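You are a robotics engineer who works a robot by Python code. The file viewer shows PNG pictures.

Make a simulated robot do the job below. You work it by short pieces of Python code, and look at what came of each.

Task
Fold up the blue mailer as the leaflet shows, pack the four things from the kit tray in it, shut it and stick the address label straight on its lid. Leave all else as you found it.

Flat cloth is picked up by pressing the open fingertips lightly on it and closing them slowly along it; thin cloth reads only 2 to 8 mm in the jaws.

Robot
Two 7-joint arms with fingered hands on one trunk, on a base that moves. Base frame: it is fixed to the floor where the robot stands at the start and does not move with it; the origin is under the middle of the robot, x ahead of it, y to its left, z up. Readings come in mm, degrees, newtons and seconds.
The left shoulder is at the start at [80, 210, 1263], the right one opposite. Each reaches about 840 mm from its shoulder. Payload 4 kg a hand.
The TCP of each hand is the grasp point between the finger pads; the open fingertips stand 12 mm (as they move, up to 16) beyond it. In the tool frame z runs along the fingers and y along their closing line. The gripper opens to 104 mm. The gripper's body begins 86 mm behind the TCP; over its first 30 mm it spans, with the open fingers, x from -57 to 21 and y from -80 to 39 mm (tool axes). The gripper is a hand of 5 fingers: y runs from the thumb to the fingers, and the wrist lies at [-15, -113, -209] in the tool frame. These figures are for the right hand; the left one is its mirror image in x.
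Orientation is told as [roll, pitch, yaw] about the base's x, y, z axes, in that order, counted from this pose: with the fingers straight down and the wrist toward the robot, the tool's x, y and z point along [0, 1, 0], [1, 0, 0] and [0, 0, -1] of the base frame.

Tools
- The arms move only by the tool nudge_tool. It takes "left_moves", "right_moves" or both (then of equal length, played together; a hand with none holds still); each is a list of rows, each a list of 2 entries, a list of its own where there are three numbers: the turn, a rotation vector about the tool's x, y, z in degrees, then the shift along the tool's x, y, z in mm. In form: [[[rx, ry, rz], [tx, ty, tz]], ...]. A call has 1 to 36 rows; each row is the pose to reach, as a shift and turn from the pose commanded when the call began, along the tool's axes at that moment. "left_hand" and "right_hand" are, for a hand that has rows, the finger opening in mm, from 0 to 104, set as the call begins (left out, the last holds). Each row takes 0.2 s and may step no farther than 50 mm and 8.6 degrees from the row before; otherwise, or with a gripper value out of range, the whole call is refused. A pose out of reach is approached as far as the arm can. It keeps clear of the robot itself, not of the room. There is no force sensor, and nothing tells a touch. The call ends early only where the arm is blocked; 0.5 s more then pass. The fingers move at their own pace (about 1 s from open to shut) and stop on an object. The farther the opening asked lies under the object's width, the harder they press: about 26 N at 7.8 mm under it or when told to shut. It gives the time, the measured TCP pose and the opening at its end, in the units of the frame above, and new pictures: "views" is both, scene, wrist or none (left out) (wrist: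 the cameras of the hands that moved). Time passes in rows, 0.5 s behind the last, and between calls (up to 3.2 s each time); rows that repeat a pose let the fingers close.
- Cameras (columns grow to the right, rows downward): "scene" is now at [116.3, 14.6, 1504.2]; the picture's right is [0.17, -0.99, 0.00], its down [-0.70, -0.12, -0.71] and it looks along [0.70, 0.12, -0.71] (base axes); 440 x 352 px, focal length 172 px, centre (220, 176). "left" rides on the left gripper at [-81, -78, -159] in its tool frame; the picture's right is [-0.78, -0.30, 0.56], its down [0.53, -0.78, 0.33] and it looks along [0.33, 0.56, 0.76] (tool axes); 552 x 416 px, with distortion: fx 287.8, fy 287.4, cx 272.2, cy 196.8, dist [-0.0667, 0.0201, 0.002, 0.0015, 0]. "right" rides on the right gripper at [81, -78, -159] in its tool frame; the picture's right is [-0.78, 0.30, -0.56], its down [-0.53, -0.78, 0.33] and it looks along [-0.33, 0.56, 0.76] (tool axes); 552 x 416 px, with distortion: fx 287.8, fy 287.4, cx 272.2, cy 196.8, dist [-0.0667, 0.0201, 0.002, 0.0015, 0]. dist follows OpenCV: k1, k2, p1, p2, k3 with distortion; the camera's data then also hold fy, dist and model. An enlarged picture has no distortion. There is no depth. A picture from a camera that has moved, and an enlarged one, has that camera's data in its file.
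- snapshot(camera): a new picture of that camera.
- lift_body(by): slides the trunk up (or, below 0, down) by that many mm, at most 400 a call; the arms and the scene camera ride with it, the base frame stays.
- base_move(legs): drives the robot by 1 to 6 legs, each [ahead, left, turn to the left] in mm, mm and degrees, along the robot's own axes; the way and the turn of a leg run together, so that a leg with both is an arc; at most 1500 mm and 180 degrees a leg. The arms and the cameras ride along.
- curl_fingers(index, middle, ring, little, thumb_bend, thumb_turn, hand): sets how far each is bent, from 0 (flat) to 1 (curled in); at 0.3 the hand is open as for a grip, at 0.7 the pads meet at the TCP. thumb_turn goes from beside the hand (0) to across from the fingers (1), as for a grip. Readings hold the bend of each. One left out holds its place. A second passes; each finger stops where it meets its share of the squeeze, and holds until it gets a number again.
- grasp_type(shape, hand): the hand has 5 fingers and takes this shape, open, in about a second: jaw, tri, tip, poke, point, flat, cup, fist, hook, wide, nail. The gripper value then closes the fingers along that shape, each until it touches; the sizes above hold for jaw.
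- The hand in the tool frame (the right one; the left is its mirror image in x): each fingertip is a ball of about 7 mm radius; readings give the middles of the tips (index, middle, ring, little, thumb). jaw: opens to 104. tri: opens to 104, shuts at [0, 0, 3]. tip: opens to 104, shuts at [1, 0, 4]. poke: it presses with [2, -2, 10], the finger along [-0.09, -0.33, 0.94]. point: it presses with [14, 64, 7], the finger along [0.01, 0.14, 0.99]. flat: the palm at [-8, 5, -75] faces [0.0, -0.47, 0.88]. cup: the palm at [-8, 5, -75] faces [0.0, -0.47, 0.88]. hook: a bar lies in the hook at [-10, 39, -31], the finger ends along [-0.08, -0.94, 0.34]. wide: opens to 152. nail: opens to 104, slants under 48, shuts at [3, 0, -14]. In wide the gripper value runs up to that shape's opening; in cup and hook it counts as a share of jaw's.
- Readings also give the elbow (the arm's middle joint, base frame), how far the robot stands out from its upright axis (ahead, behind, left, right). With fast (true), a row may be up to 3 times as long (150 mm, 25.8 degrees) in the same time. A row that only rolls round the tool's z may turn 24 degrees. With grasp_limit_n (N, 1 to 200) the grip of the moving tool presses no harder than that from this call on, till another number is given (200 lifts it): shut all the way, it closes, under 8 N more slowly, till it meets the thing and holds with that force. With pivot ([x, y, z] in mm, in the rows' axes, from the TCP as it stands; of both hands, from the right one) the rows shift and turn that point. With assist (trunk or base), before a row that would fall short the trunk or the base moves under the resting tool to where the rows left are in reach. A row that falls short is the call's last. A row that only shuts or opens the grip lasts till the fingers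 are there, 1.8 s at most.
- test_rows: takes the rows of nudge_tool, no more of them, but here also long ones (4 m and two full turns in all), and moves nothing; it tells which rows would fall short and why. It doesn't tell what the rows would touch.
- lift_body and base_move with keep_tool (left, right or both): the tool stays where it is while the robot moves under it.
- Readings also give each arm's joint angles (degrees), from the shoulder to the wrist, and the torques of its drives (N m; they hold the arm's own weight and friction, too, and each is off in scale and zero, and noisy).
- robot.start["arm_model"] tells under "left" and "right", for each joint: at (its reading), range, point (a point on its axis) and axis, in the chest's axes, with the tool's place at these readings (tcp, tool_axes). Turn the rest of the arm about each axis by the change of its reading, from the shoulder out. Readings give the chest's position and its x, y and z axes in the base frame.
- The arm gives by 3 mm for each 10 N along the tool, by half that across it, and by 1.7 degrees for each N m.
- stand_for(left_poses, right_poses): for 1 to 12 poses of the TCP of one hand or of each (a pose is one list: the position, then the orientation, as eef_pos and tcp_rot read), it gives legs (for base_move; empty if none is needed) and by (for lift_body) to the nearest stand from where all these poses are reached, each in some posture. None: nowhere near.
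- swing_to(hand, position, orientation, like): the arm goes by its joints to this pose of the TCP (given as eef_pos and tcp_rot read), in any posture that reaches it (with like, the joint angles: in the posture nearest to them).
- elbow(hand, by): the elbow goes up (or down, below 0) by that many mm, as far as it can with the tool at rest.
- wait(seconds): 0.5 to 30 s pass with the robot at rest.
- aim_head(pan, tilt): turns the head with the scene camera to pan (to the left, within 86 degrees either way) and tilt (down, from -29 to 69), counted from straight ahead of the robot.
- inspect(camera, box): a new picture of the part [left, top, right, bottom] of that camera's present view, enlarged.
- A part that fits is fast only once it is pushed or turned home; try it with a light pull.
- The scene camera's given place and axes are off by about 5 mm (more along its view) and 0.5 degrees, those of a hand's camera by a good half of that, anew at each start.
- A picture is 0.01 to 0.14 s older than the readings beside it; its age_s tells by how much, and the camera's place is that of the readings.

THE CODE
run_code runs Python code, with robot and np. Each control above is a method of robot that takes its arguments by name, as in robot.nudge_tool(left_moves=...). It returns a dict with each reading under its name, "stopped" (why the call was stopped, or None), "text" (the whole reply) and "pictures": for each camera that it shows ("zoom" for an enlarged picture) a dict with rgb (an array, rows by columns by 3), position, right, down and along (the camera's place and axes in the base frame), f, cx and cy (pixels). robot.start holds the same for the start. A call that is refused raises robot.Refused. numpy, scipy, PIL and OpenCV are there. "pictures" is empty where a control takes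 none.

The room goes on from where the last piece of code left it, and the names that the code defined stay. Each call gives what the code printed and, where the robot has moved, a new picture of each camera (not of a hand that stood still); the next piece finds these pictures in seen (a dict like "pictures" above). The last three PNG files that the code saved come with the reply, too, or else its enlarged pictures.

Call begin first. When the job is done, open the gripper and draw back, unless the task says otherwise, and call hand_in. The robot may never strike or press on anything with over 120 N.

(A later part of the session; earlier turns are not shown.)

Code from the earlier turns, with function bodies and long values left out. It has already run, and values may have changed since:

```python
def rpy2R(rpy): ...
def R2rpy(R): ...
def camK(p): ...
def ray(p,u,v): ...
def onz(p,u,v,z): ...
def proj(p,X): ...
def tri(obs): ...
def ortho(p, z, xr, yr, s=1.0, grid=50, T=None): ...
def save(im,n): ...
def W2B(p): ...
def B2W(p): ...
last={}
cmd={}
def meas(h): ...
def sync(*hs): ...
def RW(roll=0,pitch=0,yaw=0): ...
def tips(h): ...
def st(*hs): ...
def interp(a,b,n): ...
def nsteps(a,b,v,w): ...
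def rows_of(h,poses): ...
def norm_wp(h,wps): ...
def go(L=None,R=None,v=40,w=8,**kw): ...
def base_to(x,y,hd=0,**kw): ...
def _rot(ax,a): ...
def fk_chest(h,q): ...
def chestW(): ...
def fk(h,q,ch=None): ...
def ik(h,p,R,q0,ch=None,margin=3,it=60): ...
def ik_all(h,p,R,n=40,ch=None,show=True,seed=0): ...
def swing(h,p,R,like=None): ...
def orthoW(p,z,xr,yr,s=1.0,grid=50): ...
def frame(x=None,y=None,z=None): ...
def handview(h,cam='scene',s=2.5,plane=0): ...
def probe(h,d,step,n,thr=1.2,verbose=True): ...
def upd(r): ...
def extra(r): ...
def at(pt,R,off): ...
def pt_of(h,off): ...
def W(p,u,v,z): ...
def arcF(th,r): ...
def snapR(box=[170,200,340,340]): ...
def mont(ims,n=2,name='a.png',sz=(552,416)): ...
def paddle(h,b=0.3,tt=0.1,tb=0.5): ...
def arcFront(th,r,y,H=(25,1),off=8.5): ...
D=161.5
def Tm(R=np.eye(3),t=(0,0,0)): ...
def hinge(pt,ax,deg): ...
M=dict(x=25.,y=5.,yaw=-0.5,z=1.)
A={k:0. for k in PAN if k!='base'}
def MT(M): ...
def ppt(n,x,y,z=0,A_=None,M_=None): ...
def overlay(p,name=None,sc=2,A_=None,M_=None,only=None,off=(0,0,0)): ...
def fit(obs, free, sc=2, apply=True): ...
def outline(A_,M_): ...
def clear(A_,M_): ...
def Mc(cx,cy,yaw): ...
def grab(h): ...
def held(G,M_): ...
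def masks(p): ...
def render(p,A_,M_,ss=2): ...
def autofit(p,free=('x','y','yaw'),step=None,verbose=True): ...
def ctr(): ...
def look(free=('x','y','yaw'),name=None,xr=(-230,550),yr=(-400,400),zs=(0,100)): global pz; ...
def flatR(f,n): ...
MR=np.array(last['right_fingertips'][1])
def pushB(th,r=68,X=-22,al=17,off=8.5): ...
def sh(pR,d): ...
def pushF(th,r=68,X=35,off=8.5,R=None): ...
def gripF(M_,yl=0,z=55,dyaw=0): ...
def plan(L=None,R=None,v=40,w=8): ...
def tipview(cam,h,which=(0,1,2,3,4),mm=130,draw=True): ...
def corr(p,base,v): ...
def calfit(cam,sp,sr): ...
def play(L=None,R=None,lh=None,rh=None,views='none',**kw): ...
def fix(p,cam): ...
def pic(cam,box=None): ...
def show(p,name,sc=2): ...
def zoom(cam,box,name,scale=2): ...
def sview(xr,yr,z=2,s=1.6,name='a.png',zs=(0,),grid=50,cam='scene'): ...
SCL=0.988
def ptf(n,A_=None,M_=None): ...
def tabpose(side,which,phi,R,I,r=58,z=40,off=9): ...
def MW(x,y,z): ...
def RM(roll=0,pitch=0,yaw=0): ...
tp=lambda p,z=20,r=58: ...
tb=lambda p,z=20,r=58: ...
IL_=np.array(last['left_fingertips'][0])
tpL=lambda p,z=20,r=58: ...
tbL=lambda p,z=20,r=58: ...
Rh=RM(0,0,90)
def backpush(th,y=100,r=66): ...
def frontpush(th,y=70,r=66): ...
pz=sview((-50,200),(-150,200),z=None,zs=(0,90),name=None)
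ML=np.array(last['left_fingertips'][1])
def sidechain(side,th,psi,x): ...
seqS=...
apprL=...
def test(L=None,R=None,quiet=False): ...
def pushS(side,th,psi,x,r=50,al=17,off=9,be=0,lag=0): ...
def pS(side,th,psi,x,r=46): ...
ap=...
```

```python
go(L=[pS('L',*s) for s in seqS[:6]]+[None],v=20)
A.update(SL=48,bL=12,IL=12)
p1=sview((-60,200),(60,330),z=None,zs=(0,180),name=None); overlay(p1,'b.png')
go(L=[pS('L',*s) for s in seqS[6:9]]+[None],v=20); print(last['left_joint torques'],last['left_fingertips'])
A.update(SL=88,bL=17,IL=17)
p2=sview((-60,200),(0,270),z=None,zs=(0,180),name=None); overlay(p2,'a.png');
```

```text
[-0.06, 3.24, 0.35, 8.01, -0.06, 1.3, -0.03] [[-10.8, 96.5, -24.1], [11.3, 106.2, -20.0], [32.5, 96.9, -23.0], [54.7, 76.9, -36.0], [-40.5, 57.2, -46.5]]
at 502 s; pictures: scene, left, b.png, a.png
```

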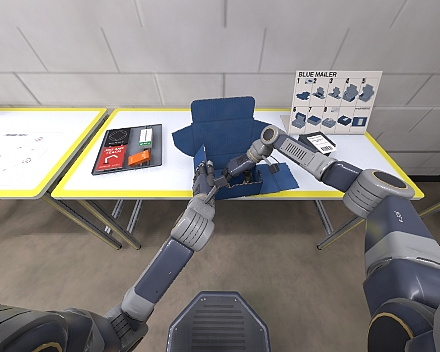

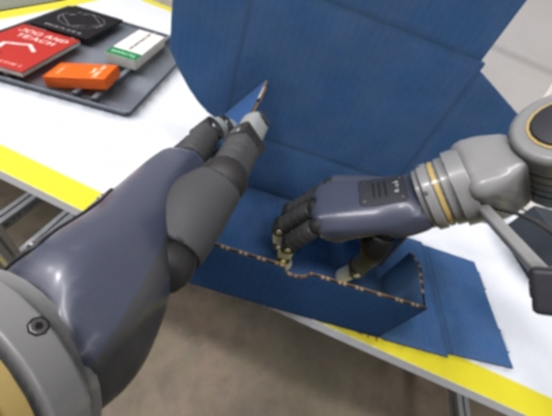

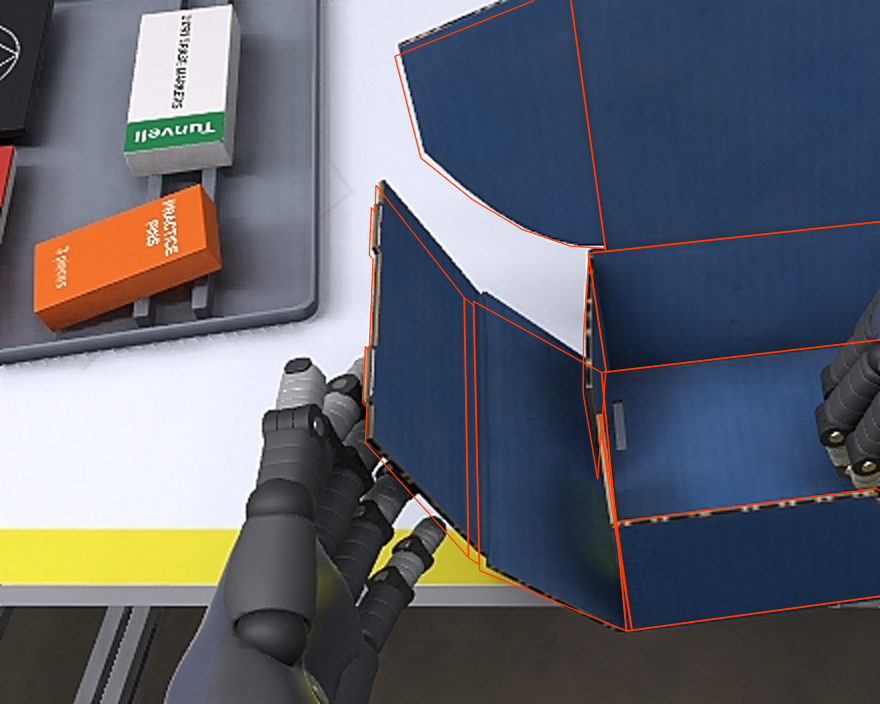

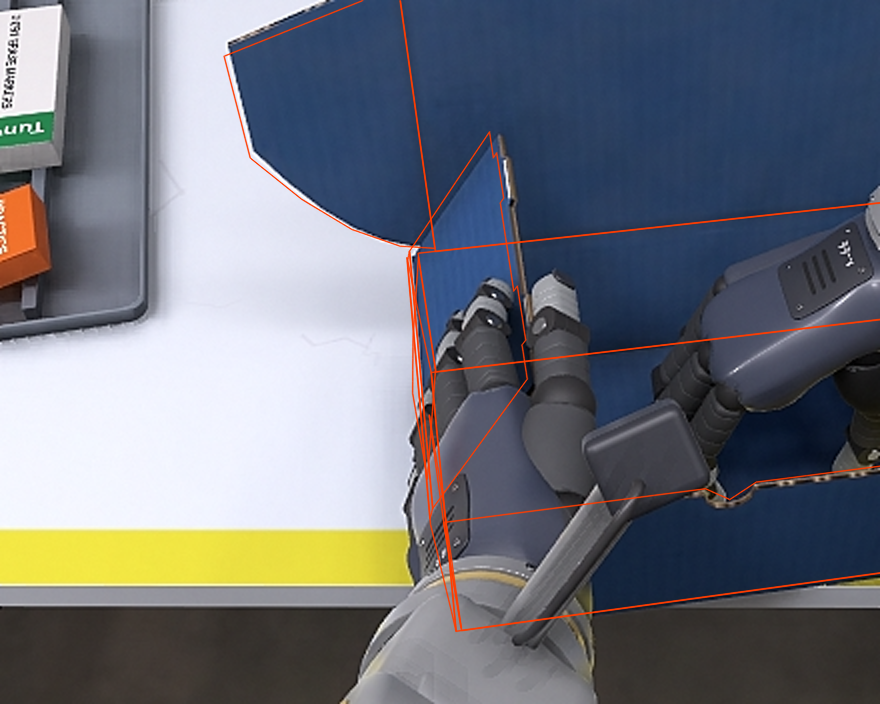

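```python
def pS2(side,th,psi,x,r=48): return pushS(side,th,psi,x,r=r,be=float(np.interp(psi,[34,70],[15,0])),al=float(np.interp(psi,[34,70],[13,22])))
fw=[pS2('L',90,p,66) for p in (45,57,70,82,95)]
if test(L=fw):
    go(L=fw+[None],v=20); print(last['left_fingertips'])
    A.update(SL=90,bL=46,IL=46)
    p2=sview((-60,200),(0,270),z=None,zs=(0,180),name=None); overlay(p2,'a.png')
    pr=pic('right',[200,0,460,200]); overlay(pr,'b.png')
```

```text
every row is in reach
[[-11.3, 96.3, -24.2], [10.6, 106.1, -19.1], [32.5, 96.9, -23.0], [54.7, 76.9, -36.0], [-40.5, 57.2, -46.5]]
at 505 s; pictures: scene, left, a.png, b.png
```

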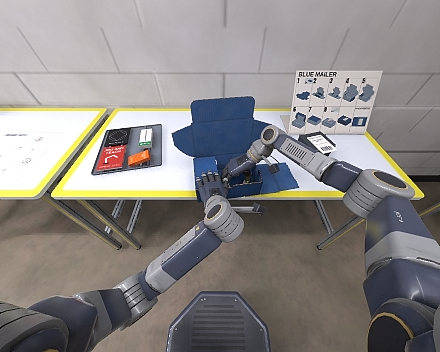

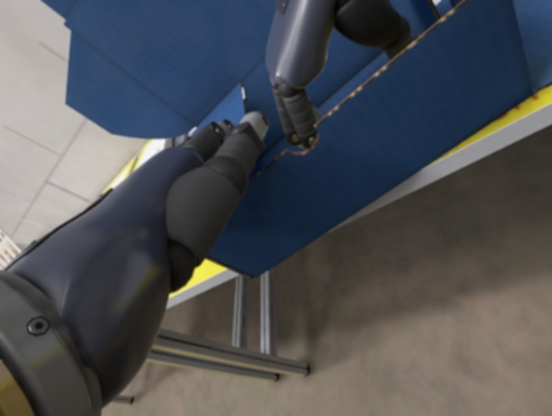

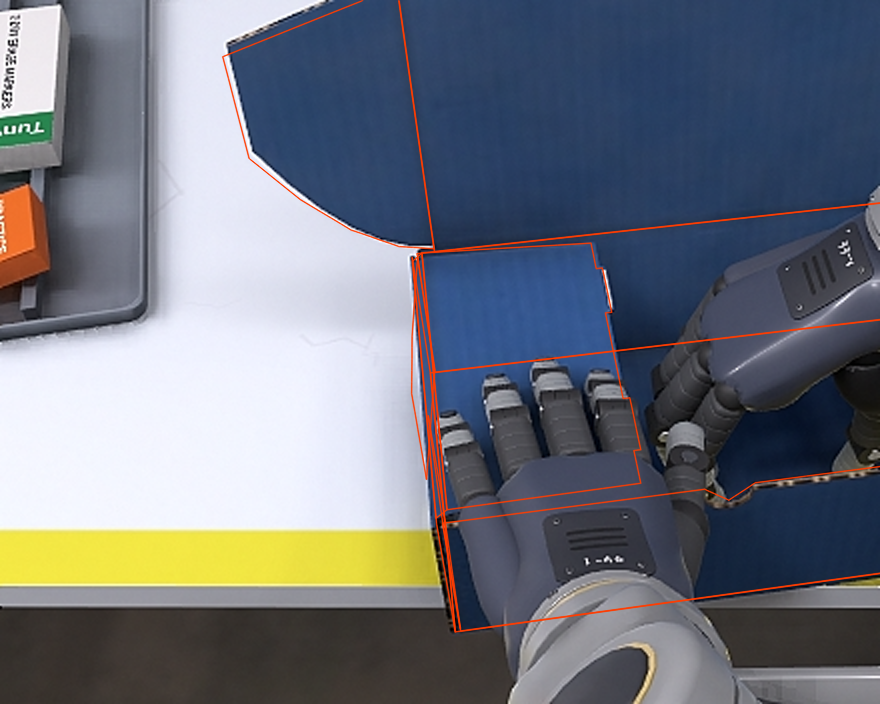

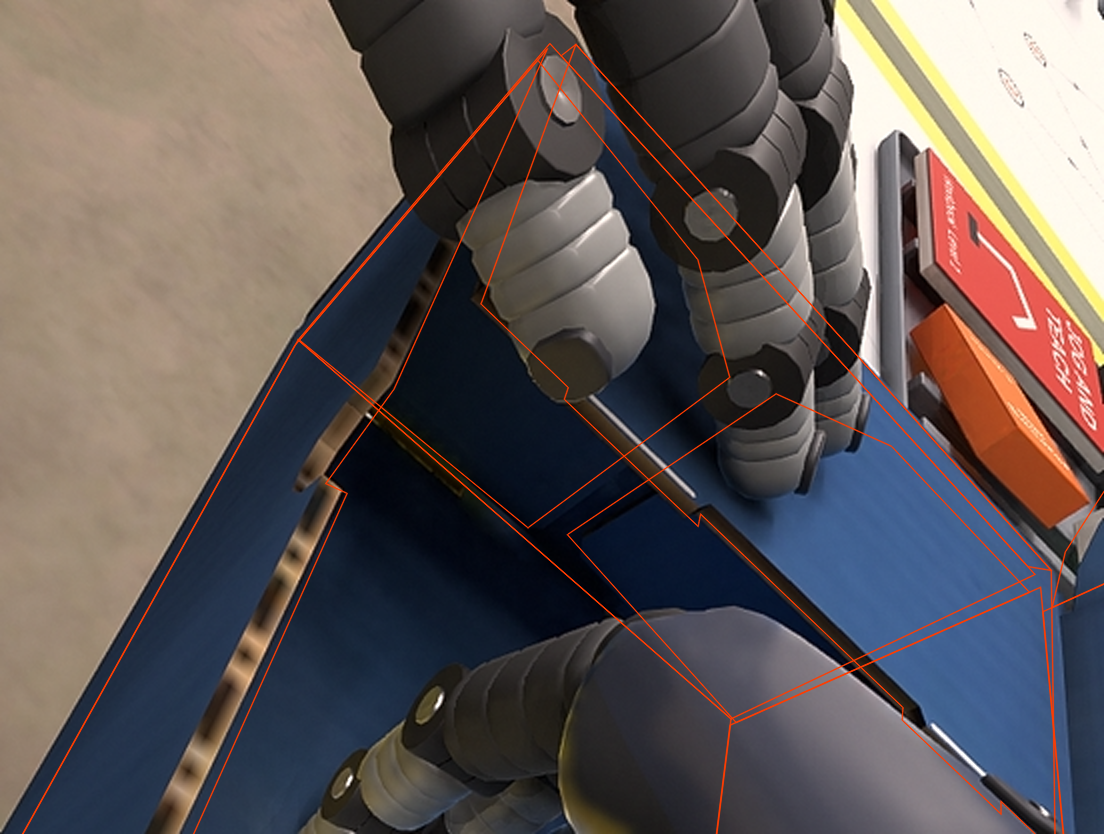

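```python
bk=[pS2('L',90,82,66),pS2('L',85,72,66),pS2('L',75,66,66),pS2('L',65,58,66),pS2('L',55,50,66),pS2('L',45,40,66),pS2('L',38,30,66)]
bk.append(sh(bk[-1],[-60,50,30]))
if test(L=bk):
    go(L=bk+[None],v=20)
    A.update(SL=52,bL=20,IL=20)
    p2=sview((-60,200),(60,330),z=None,zs=(0,180),name=None); overlay(p2,'a.png')
```

```text
every row is in reach
at 510 s; pictures: scene, left, a.png
```

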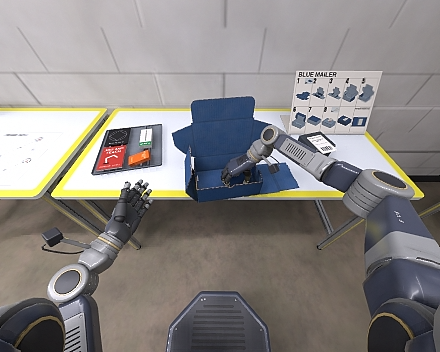

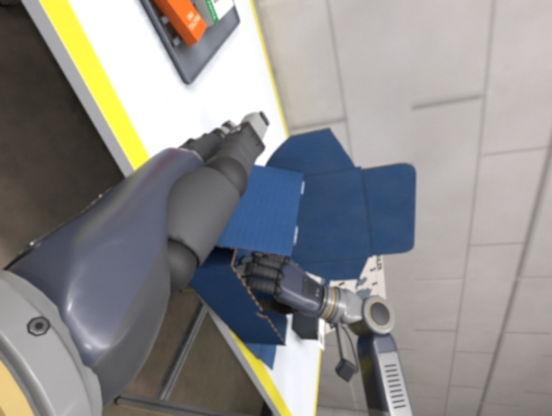

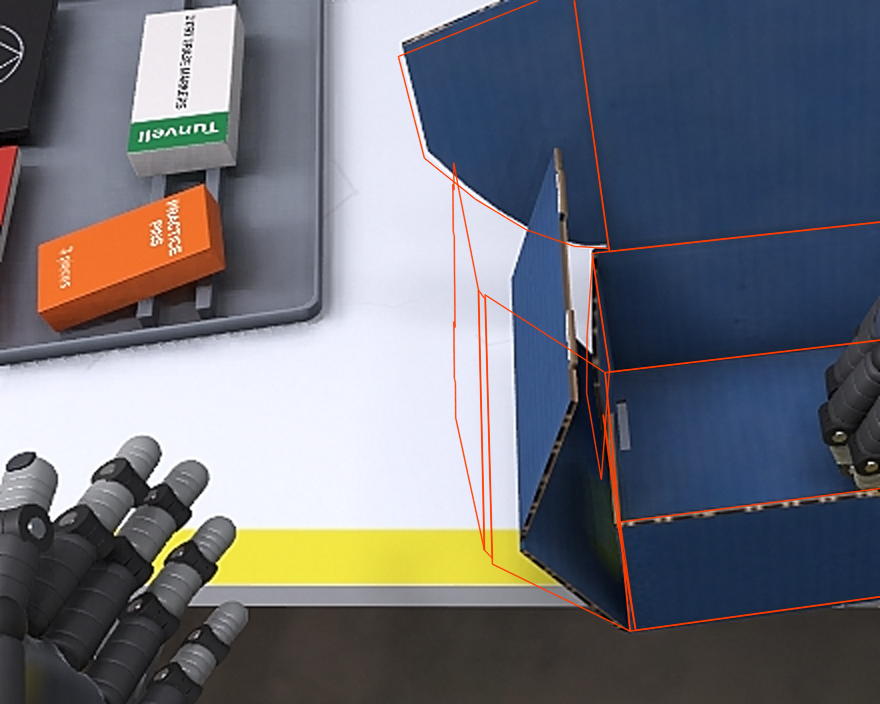

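```python
A.update(SL=61,bL=28,IL=28)
fit([(p2,'IL',6,298,574,402),(p2,'IL',D-6,298,558,150),(p2,'SL',0,209,523,553),(p2,'SL',D,209,512,280)],['SL','IL'])
def jawpose(side,th,psi,w,pitch,x=65,r=58,off=8.5):
    s=1 if side=='L' else -1
    h,er,en,ex=sidechain(side,th,psi,x); return at(h+r*er-off*en,RM(0,pitch,-90*s),[0,w/2+7,3])
def uz(side,p):
    s=1 if side=='L' else -1; q=np.linalg.inv(MT(dict(M,z=0)))@np.r_[p,1]; return np.array([q[0],123-s*q[1],q[2]])
go(L=[at(MW(-40,300,130),RM(20,-25,-20),ML)],v=30)
upd(robot.grasp_type(shape='jaw',hand='left'))
stA=[jawpose('L',t,p,68,-30) for t,p in ((55,50),(62,58),(70,64),(78,71),(85,77),(89,82))]
pre=sh(stA[0],MT(M)[:3,1]*35+[0,0,10])
stB=[(95,68,-25),(108,65,-19),(120,60,-14),(132,53,-9),(144,45,-5),(155,36,-2),(165,27,0)]
for s in stA: print(uz('L',s[0]+s[1]@[0,-41,3]))
for p,w,pt in stB:
    s=jawpose('L',90,p,w,pt); print(p,uz('L',s[0]+s[1]@[0,-w/2-7,3]),uz('L',s[0]+s[1]@[0,w/2+7,3]))
if test(L=[sh(pre,[-60,30,20]),pre]+stA+[jawpose('L',90,p,w,pt) for p,w,pt in stB]):
    go(L=[sh(pre,[-60,30,20]),pre,None],lh=68,v=25); st('left')
    p2=sview((-60,200),(60,400),z=None,zs=(0,200),name=None); overlay(p2,'a.png')
```

```text
{'SL': 62.7, 'IL': 23.0} res [1.2 0.8 2.3 1.3]
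[  64.2 -113.3   94.4]
[ 64.2 -88.5  96.1]
[ 64.2 -64.   93.8]
[ 64.2 -40.3  86.2]
[ 64.2 -21.9  75.9]
[ 64.2 -12.1  67.2]
95 [ 64.2 -10.7  58.9] [64.2 63.6 93.6]
108 [ 64.2 -11.3  54. ] [64.2 63.4 79.7]
120 [ 64.2 -11.3  49.4] [64.2 60.5 67.3]
132 [ 64.2 -11.1  45.3] [64.2 55.1 55.8]
144 [ 64.2 -11.2  40.6] [64.2 47.5 45.7]
155 [ 64.2 -11.   36.3] [64.2 39.  38. ]
165 [ 64.2 -10.9  32.6] [64.2 30.1 32.6]
every row is in reach
left pos [ 19.6 274.2 125.7] rpy [ -0.4 -30.1 -79.8] err [ 1.5  1.7 -1.8] w 69.9 q [  38.   45.  -22.   69.   87. -103.  -72.] elb [-265.6  408.8  123.9]
at 519 s; pictures: scene, left, a.png
```

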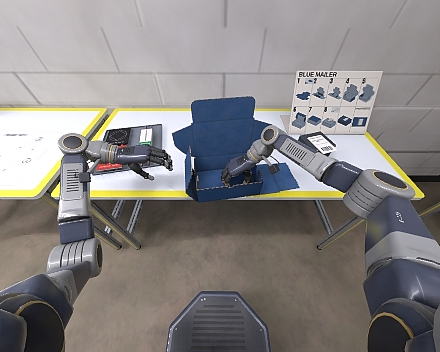

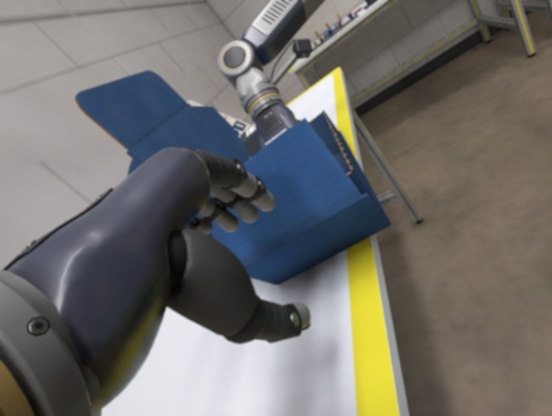

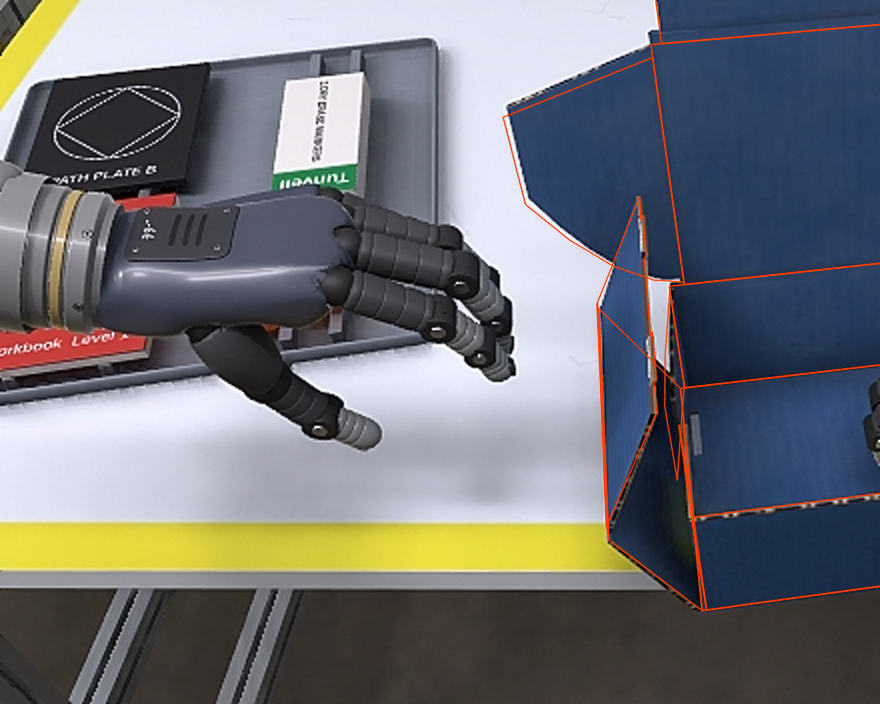

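```python
go(L=stA+[None],v=15)
def sidelook(side,name,psi,th=90):
    s=1 if side=='L' else -1
    A['S'+side]=th;A['b'+side]=A['I'+side]=psi/2
    c=MW(80,100*s,0); p=sview((c[0]-110,c[0]+110),(c[1]-110,c[1]+110),z=None,zs=(0,130),name=None); overlay(p,name); return p
sidelook('L','b.png',82)
for p,w,pt in stB[:3]:
    go(L=[jawpose('L',90,p,w,pt)],lh=w,v=8,w=3)
go(L=[None]); st(); print([uz('L',t) for t in tips('left')])
p2=sidelook('L','a.png',120)
pr=pic('right',[200,0,460,200]); overlay(pr,'c.png');
```

```text
left pos [ 44.1 136.7  60.7] rpy [ -0.4 -14.4 -79.9] err [ 2.6  0.4 -0.6] w 59.1 q [ 22.  44. -33.  72.  71. -86. -62.] elb [-240.3  360.2  124.5]
right pos [57.1 -0.7 14.5] rpy [-0.2 -0.2 99.5] err [1.1 1.7 8.5] w 55.0 q [ 24.  73. -87.  52. 112. -71. -79.] elb [-163.  -275.1  261.1]
[array([61. , 60.5, 66.2]), array([77.8, 60.2, 65.4]), array([94.4, 60.2, 70.3]), array([109.8,  59.9,  82.3]), array([ 65.7, -12.4,  47.8])]
at 526 s; pictures: scene, left, b.png, a.png, c.png
```

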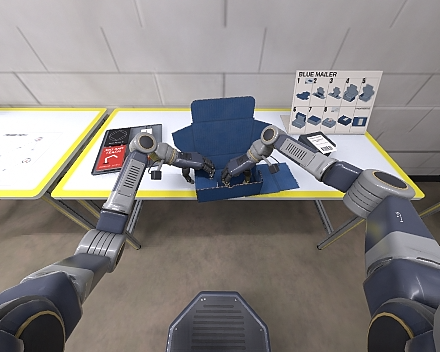

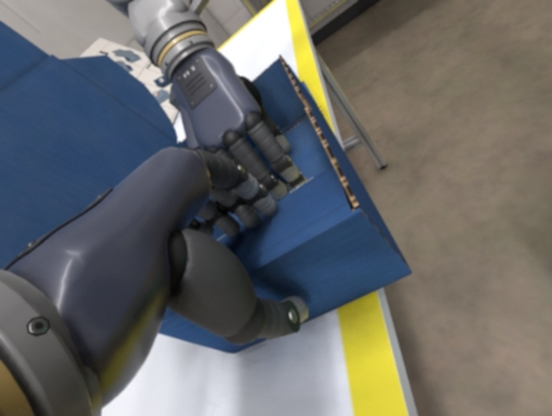

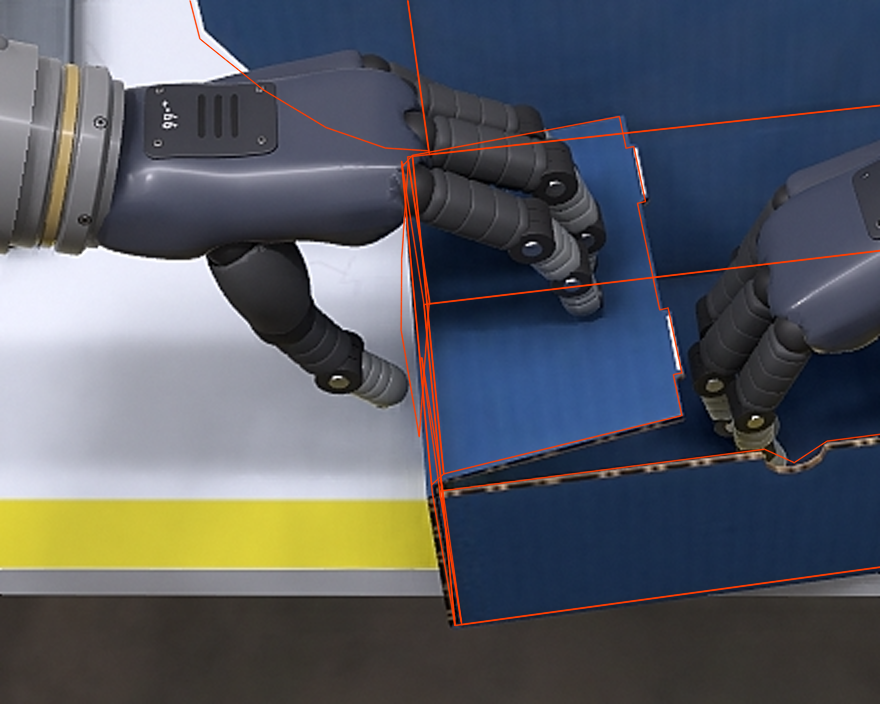

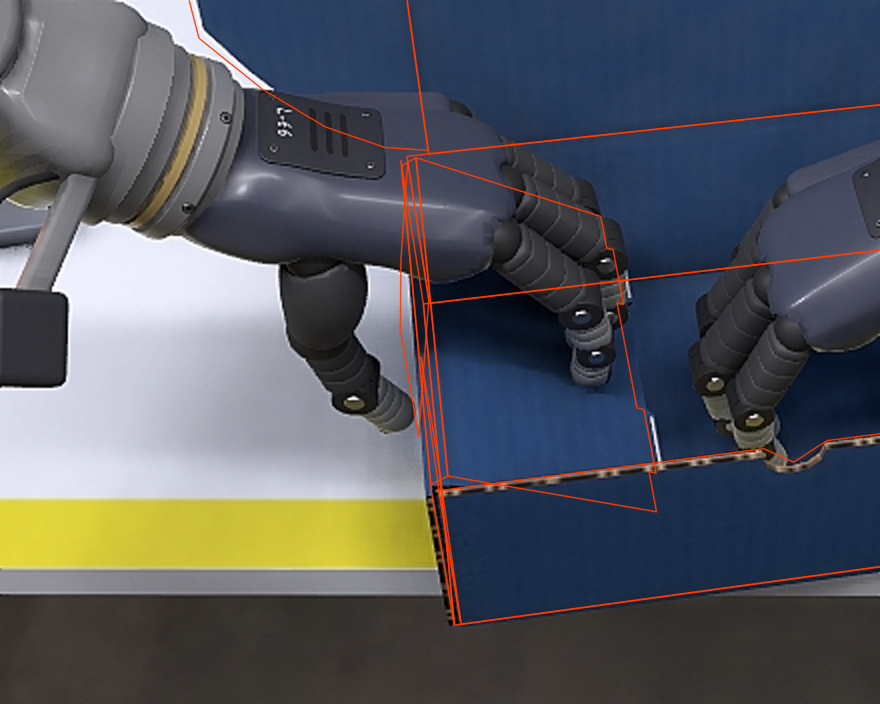

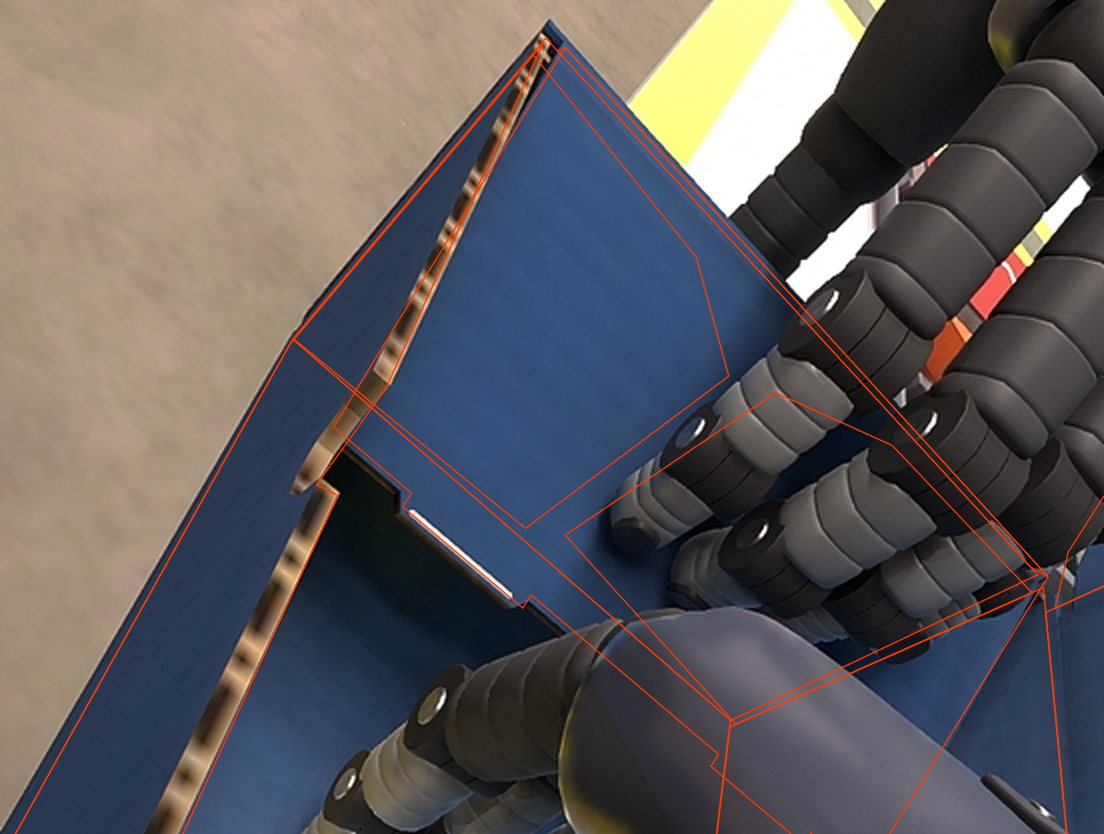

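```python
for p,w,pt in stB[3:]:
    go(L=[jawpose('L',90,p,w,pt)],lh=w,v=8,w=3)
go(L=[None]); st(); print([uz('L',t) for t in tips('left')])
p2=sidelook('L','a.png',165)
pr=pic('right',[230,40,390,170]); show(pr,'c.png');
```

```text
left pos [ 41.4 151.3  36.7] rpy [ -0.   -0.3 -80.2] err [2.3 0.9 1.1] w 27.0 q [ 20.  47. -39.  71.  61. -89. -57.] elb [-227.9  365.1  134.9]
right pos [56.6 -0.8 16.6] rpy [-0.2  0.  99.6] err [ 0.6  1.6 10.6] w 56.2 q [ 23.  73. -87.  52. 112. -71. -79.] elb [-162.  -272.6  263.3]
[array([60.5, 29. , 32.5]), array([77.8, 30.3, 33.7]), array([93.8, 30.4, 36.7]), array([109.9,  28.5,  49. ]), array([66.4, -8.9, 33.7])]
at 530 s; pictures: scene, left, a.png, c.png
```

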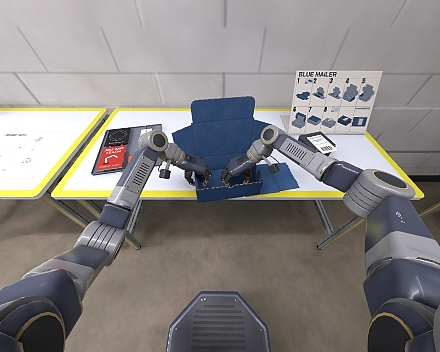

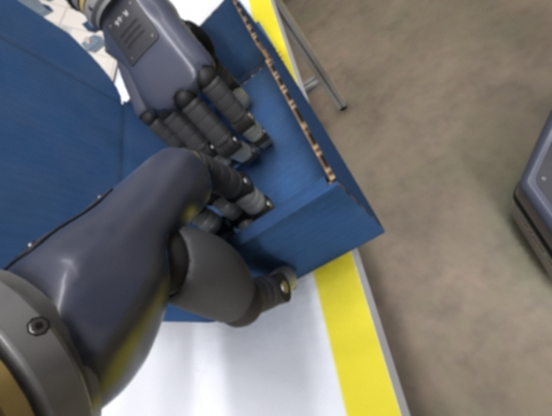

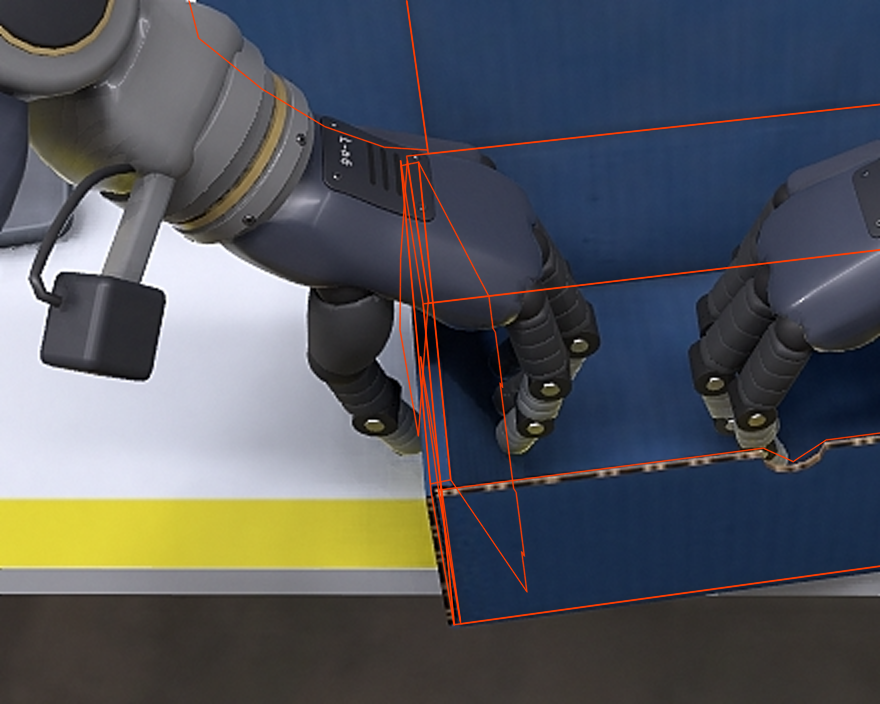

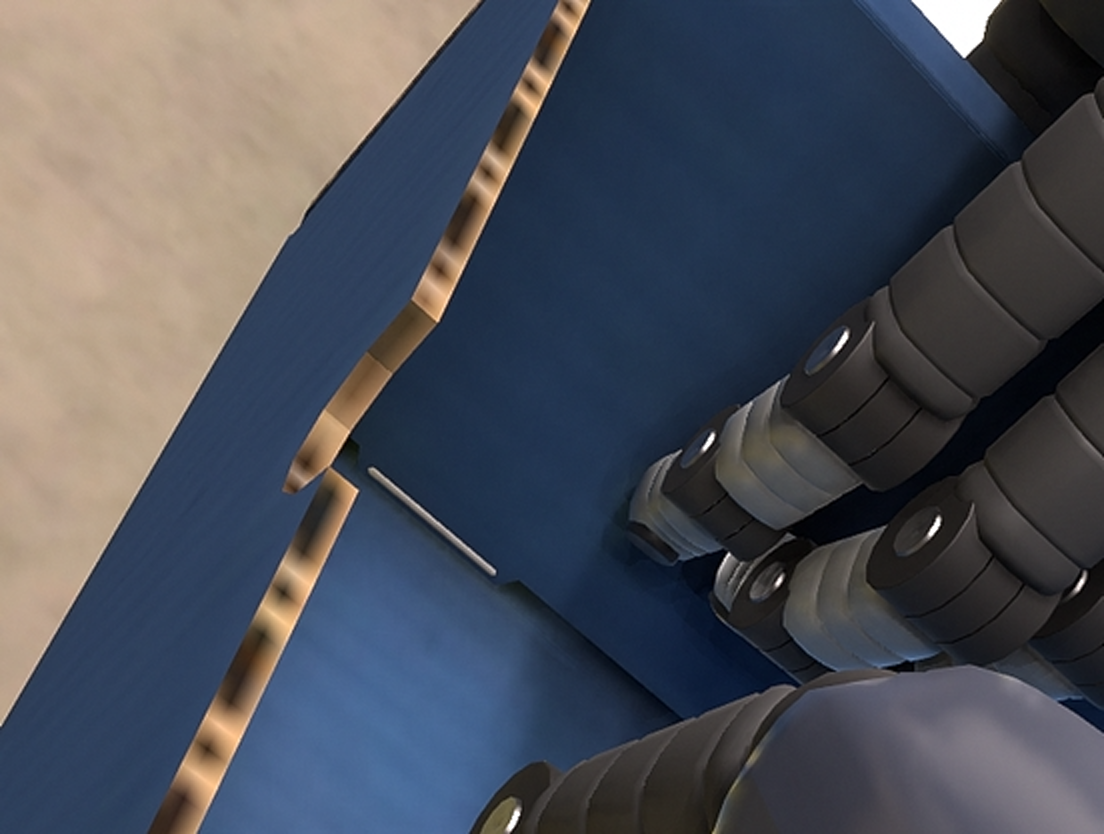

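```python
def pinchS(side,w,z=29,x=65):
    s=1 if side=='L' else -1
    return (MW(x,s*(123-(-9.5+w/2+7)),z),RM(0,0,-90*s))
go(L=[pinchS('L',20,32),None],lh=20,v=5); print(last['left_grip_width'],[uz('L',t) for t in tips('left')])
pa=pic('right',[230,40,390,170])
go(L=[pinchS('L',13,30),None],lh=12,v=5); print(last['left_grip_width'],[uz('L',t) for t in tips('left')])
pb=pic('right',[230,40,390,170])
go(L=[pinchS('L',11,29),None,None],lh=4,v=5); print(last['left_grip_width'],[uz('L',t) for t in tips('left')]); st()
pc=pic('right',[230,40,390,170])
mont([pa['rgb'],pb['rgb'],pc['rgb']],2,'a.png')
```

```text
23.6 [array([60.5, 27.7, 31.4]), array([77.9, 28.8, 30.4]), array([94.4, 27.3, 35.1]), array([109.3,  26.4,  46.6]), array([67. , -6.6, 31.6])]
23.3 [array([61.3, 25.5, 31.2]), array([78.4, 27.4, 32.4]), array([94. , 25.9, 35.3]), array([109.7,  24.5,  47.6]), array([67.3, -8.4, 32.5])]
23.1 [array([61.1, 25.2, 31.2]), array([78.2, 27.1, 32.4]), array([93.8, 25.6, 35.3]), array([109.5,  24.3,  47.6]), array([66.9, -8. , 32.8])]
left pos [ 41.3 154.3  34.9] rpy [  0.   -0.8 -80.4] err [ 2.6 -2.7  5.9] w 23.1 q [ 21.  46. -39.  71.  62. -89. -58.] elb [-231.5  363.4  133.3]
right pos [56.1 -1.8 15.3] rpy [-0.3  0.1 99.5] err [0.1 0.6 9.3] w 55.9 q [ 23.  73. -87.  52. 112. -71. -79.] elb [-159.7 -273.1  263.7]
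at 532 s; pictures: scene, left, a.png
```

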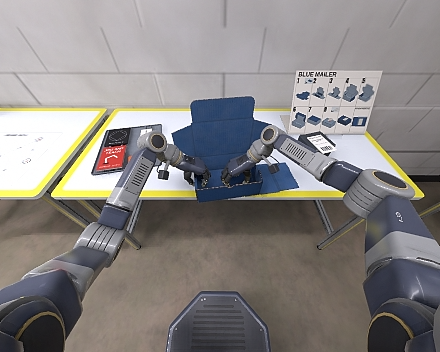

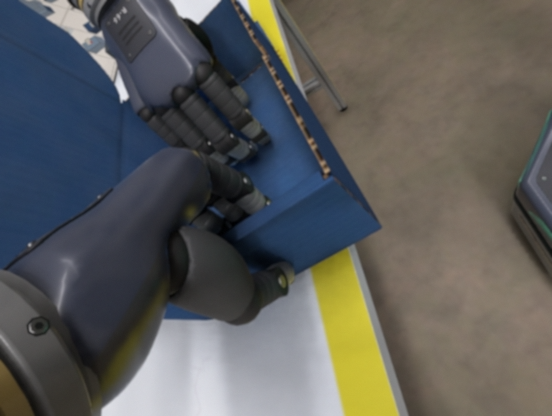

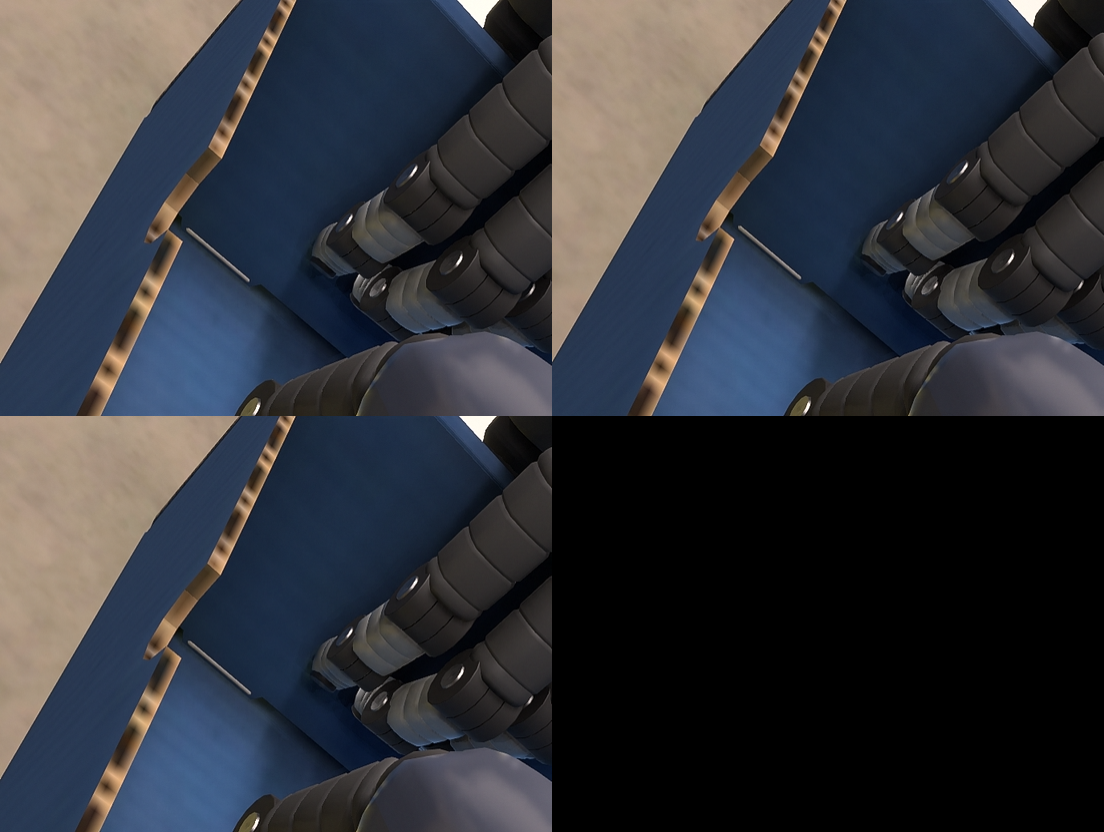

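```python
p0,R_=cmd['left']; ey=MT(M)[:3,1]; ex=MT(M)[:3,0]
go(L=[(p0+[0,0,6]-2*ey,R_),None],v=3); print(last['left_grip_width']); st('left')
piv=np.array([0,-18,3.]); q=pt_of('left',piv)
for pt in (-3,-6,-9):
    go(L=[at(q+[0,0,1],RM(0,pt,-90),piv),None],w=2); print(pt,last['left_grip_width'],[uz('L',t) for t in tips('left')[[1,4]]])
    if last['left_grip_width']<14: break
st(); pr=pic('right',[230,40,390,170]); show(pr,'c.png');
```

```text
21.5
left pos [ 40.9 154.4  34.8] rpy [ -0.4  -0.3 -80.1] err [ 1.8 -0.6 -0.2] w 21.5 q [ 21.  47. -39.  71.  61. -89. -58.] elb [-230.6  364.5  135.4]
-3 13.0 [array([78.9, 12.9, 33.1]), array([66.6, -6. , 33.1])]
left pos [ 41.  158.5  34.2] rpy [ -0.5  -3.1 -80. ] err [ 2.   3.3 -2.7] w 13.0 q [ 22.  46. -38.  71.  63. -89. -59.] elb [-234.6  364.3  127.8]
right pos [57.8 -1.6 13.5] rpy [-0.4 -0.3 99.7] err [1.8 0.8 7.5] w 55.1 q [ 24.  73. -87.  52. 112. -71. -79.] elb [-162.6 -276.6  261.2]
at 535 s; pictures: scene, left, c.png
```

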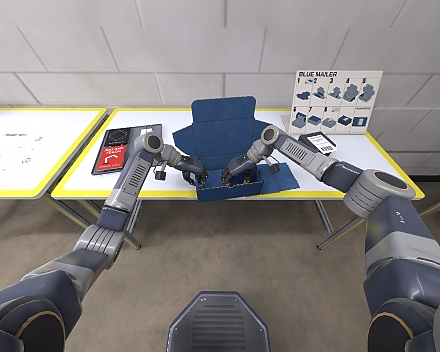

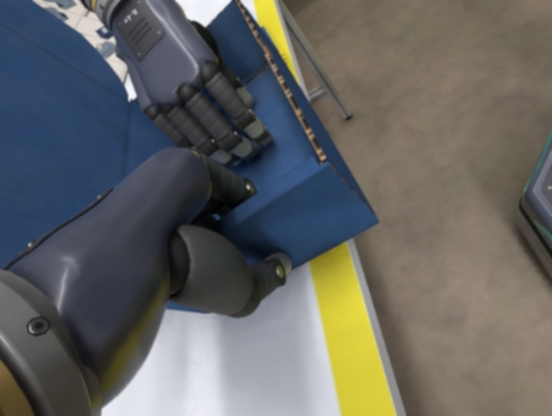

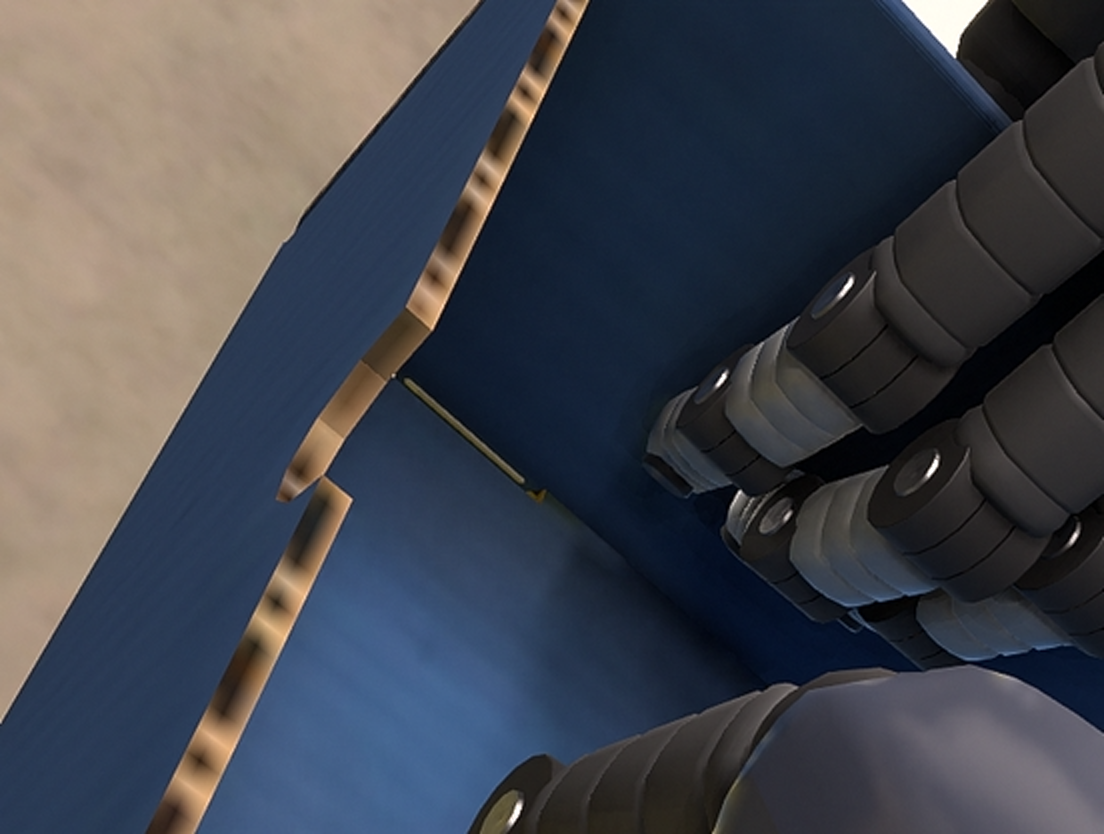

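```python
go(L=[pinchS('L',11,34),None],v=2,w=2); print(last['left_grip_width'])
go(L=[(pinchS('L',11,32)[0],RM(0,2,-90)),None],v=2,w=2); print(last['left_grip_width']); st('left')
pa=pic('right',[230,40,390,170])
go(L=[pinchS('L',11,34),None],lh=22,v=2); pb=pic('right',[230,40,390,170])
go(L=[None,None],lh=45); pc=pic('right',[230,40,390,170])
mont([pa['rgb'],pb['rgb'],pc['rgb']],2,'b.png')
p2=sidelook('L','a.png',180)
```

```text
9.5
10.0
left pos [ 41.2 158.5  34.3] rpy [ -0.1   1.6 -80.3] err [2.5 1.6 2.3] w 10.0 q [ 20.  47. -39.  71.  60. -90. -57.] elb [-227.4  364.6  136. ]
at 538 s; pictures: scene, left, b.png, a.png
```

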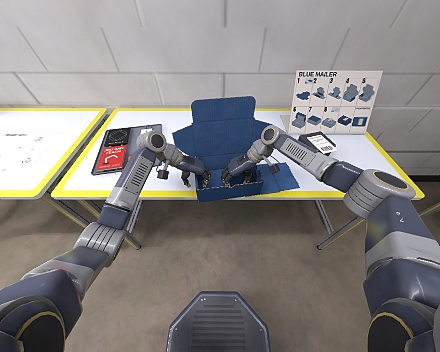

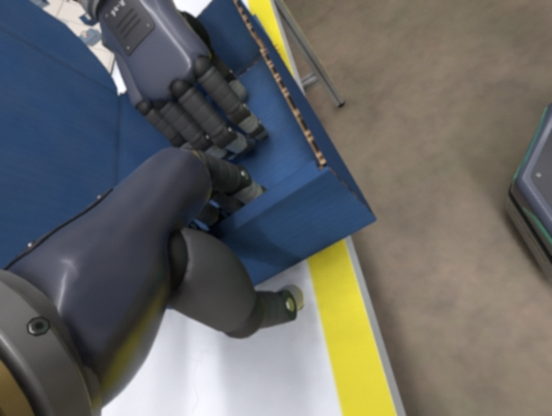

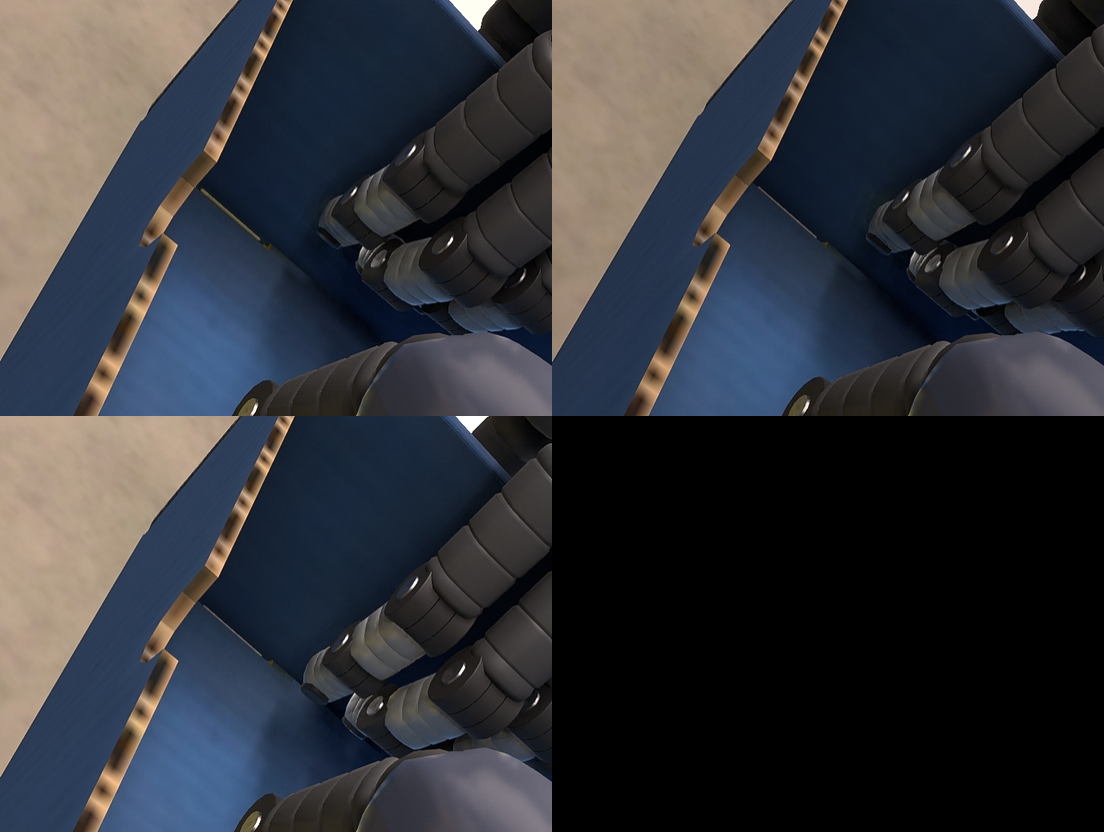

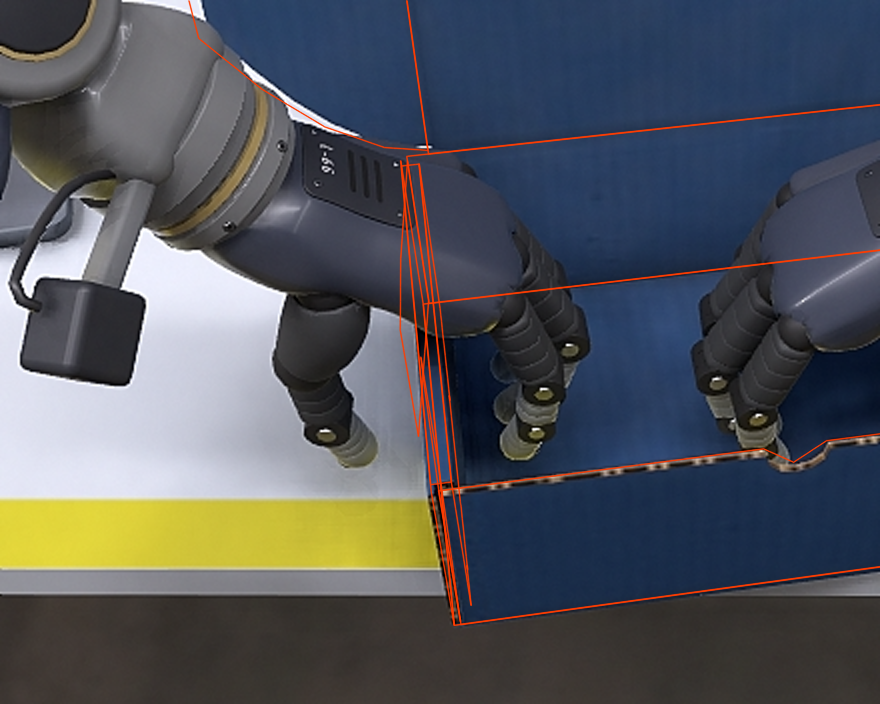

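```python
A.update(SL=90,bL=90,IL=90,tFL=90,tBL=90)
go(R=[(MW(55,-40,30),Rh),(MW(50,-45,150),Rh),(MW(-30,-260,150),RM(0,-10,50))],L=[pinchS('L',11,50,x=70)],v=25)
go(L=[None,None,None],lh=0,grasp_limit_n=20)
look(free=('x','y','yaw'),zs=(0,330),xr=(-100,250),yr=(-330,330))
for c in [dict(x=-3,y=10,yaw=0,z=2),dict(x=-4,y=-10,yaw=-10,z=2)]:
    G=grab('left'); go(L=[held(G,c),None],v=8,w=2.5); M.update(c)
    look(free=('x','y','yaw'),zs=(0,330),xr=(-100,250),yr=(-330,330))
go(L=[None,None],lh=45,grasp_limit_n=30)
p0,R_=cmd['left']; go(L=[(p0+[0,0,100],R_)],v=25)
upd(robot.grasp_type(shape='flat',hand='right'))
base_to(-497,-50); upd(robot.wait(seconds=0.5)); sync(); st()
look(free=('x','y','yaw','B'),zs=(0,330),xr=(-100,250),yr=(-330,330),name='a.png')
```

```text
{'x': 5.1, 'y': 32.4, 'yaw': 11.4}
{'x': 15.7, 'y': 1.7, 'yaw': 8.4}
{'x': -12.3, 'y': -5.7, 'yaw': -13.0}
base [-494.1  -48.7] -3.552713678800501e-15 None
left pos [ 81.8 -21.2 150.3] rpy [  -0.5   -0.2 -109.8] err [0. 0. 0.] w 44.3 q [   3.   76.  -37.   38.   76. -103.  -80.] elb [-130.1  188.4  259.2]
right pos [   8.6 -350.8  152.5] rpy [  0.2 -10.   59.6] err [0. 0. 0.] w 0.0 q [ 72.  79. -79.  82. 115. -70. -56.] elb [-347.8 -543.5  288.5]
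{'x': -17.1, 'y': -5.3, 'yaw': -12.5, 'B': 85.6}
at 555 s; pictures: scene, right, left, a.png
```

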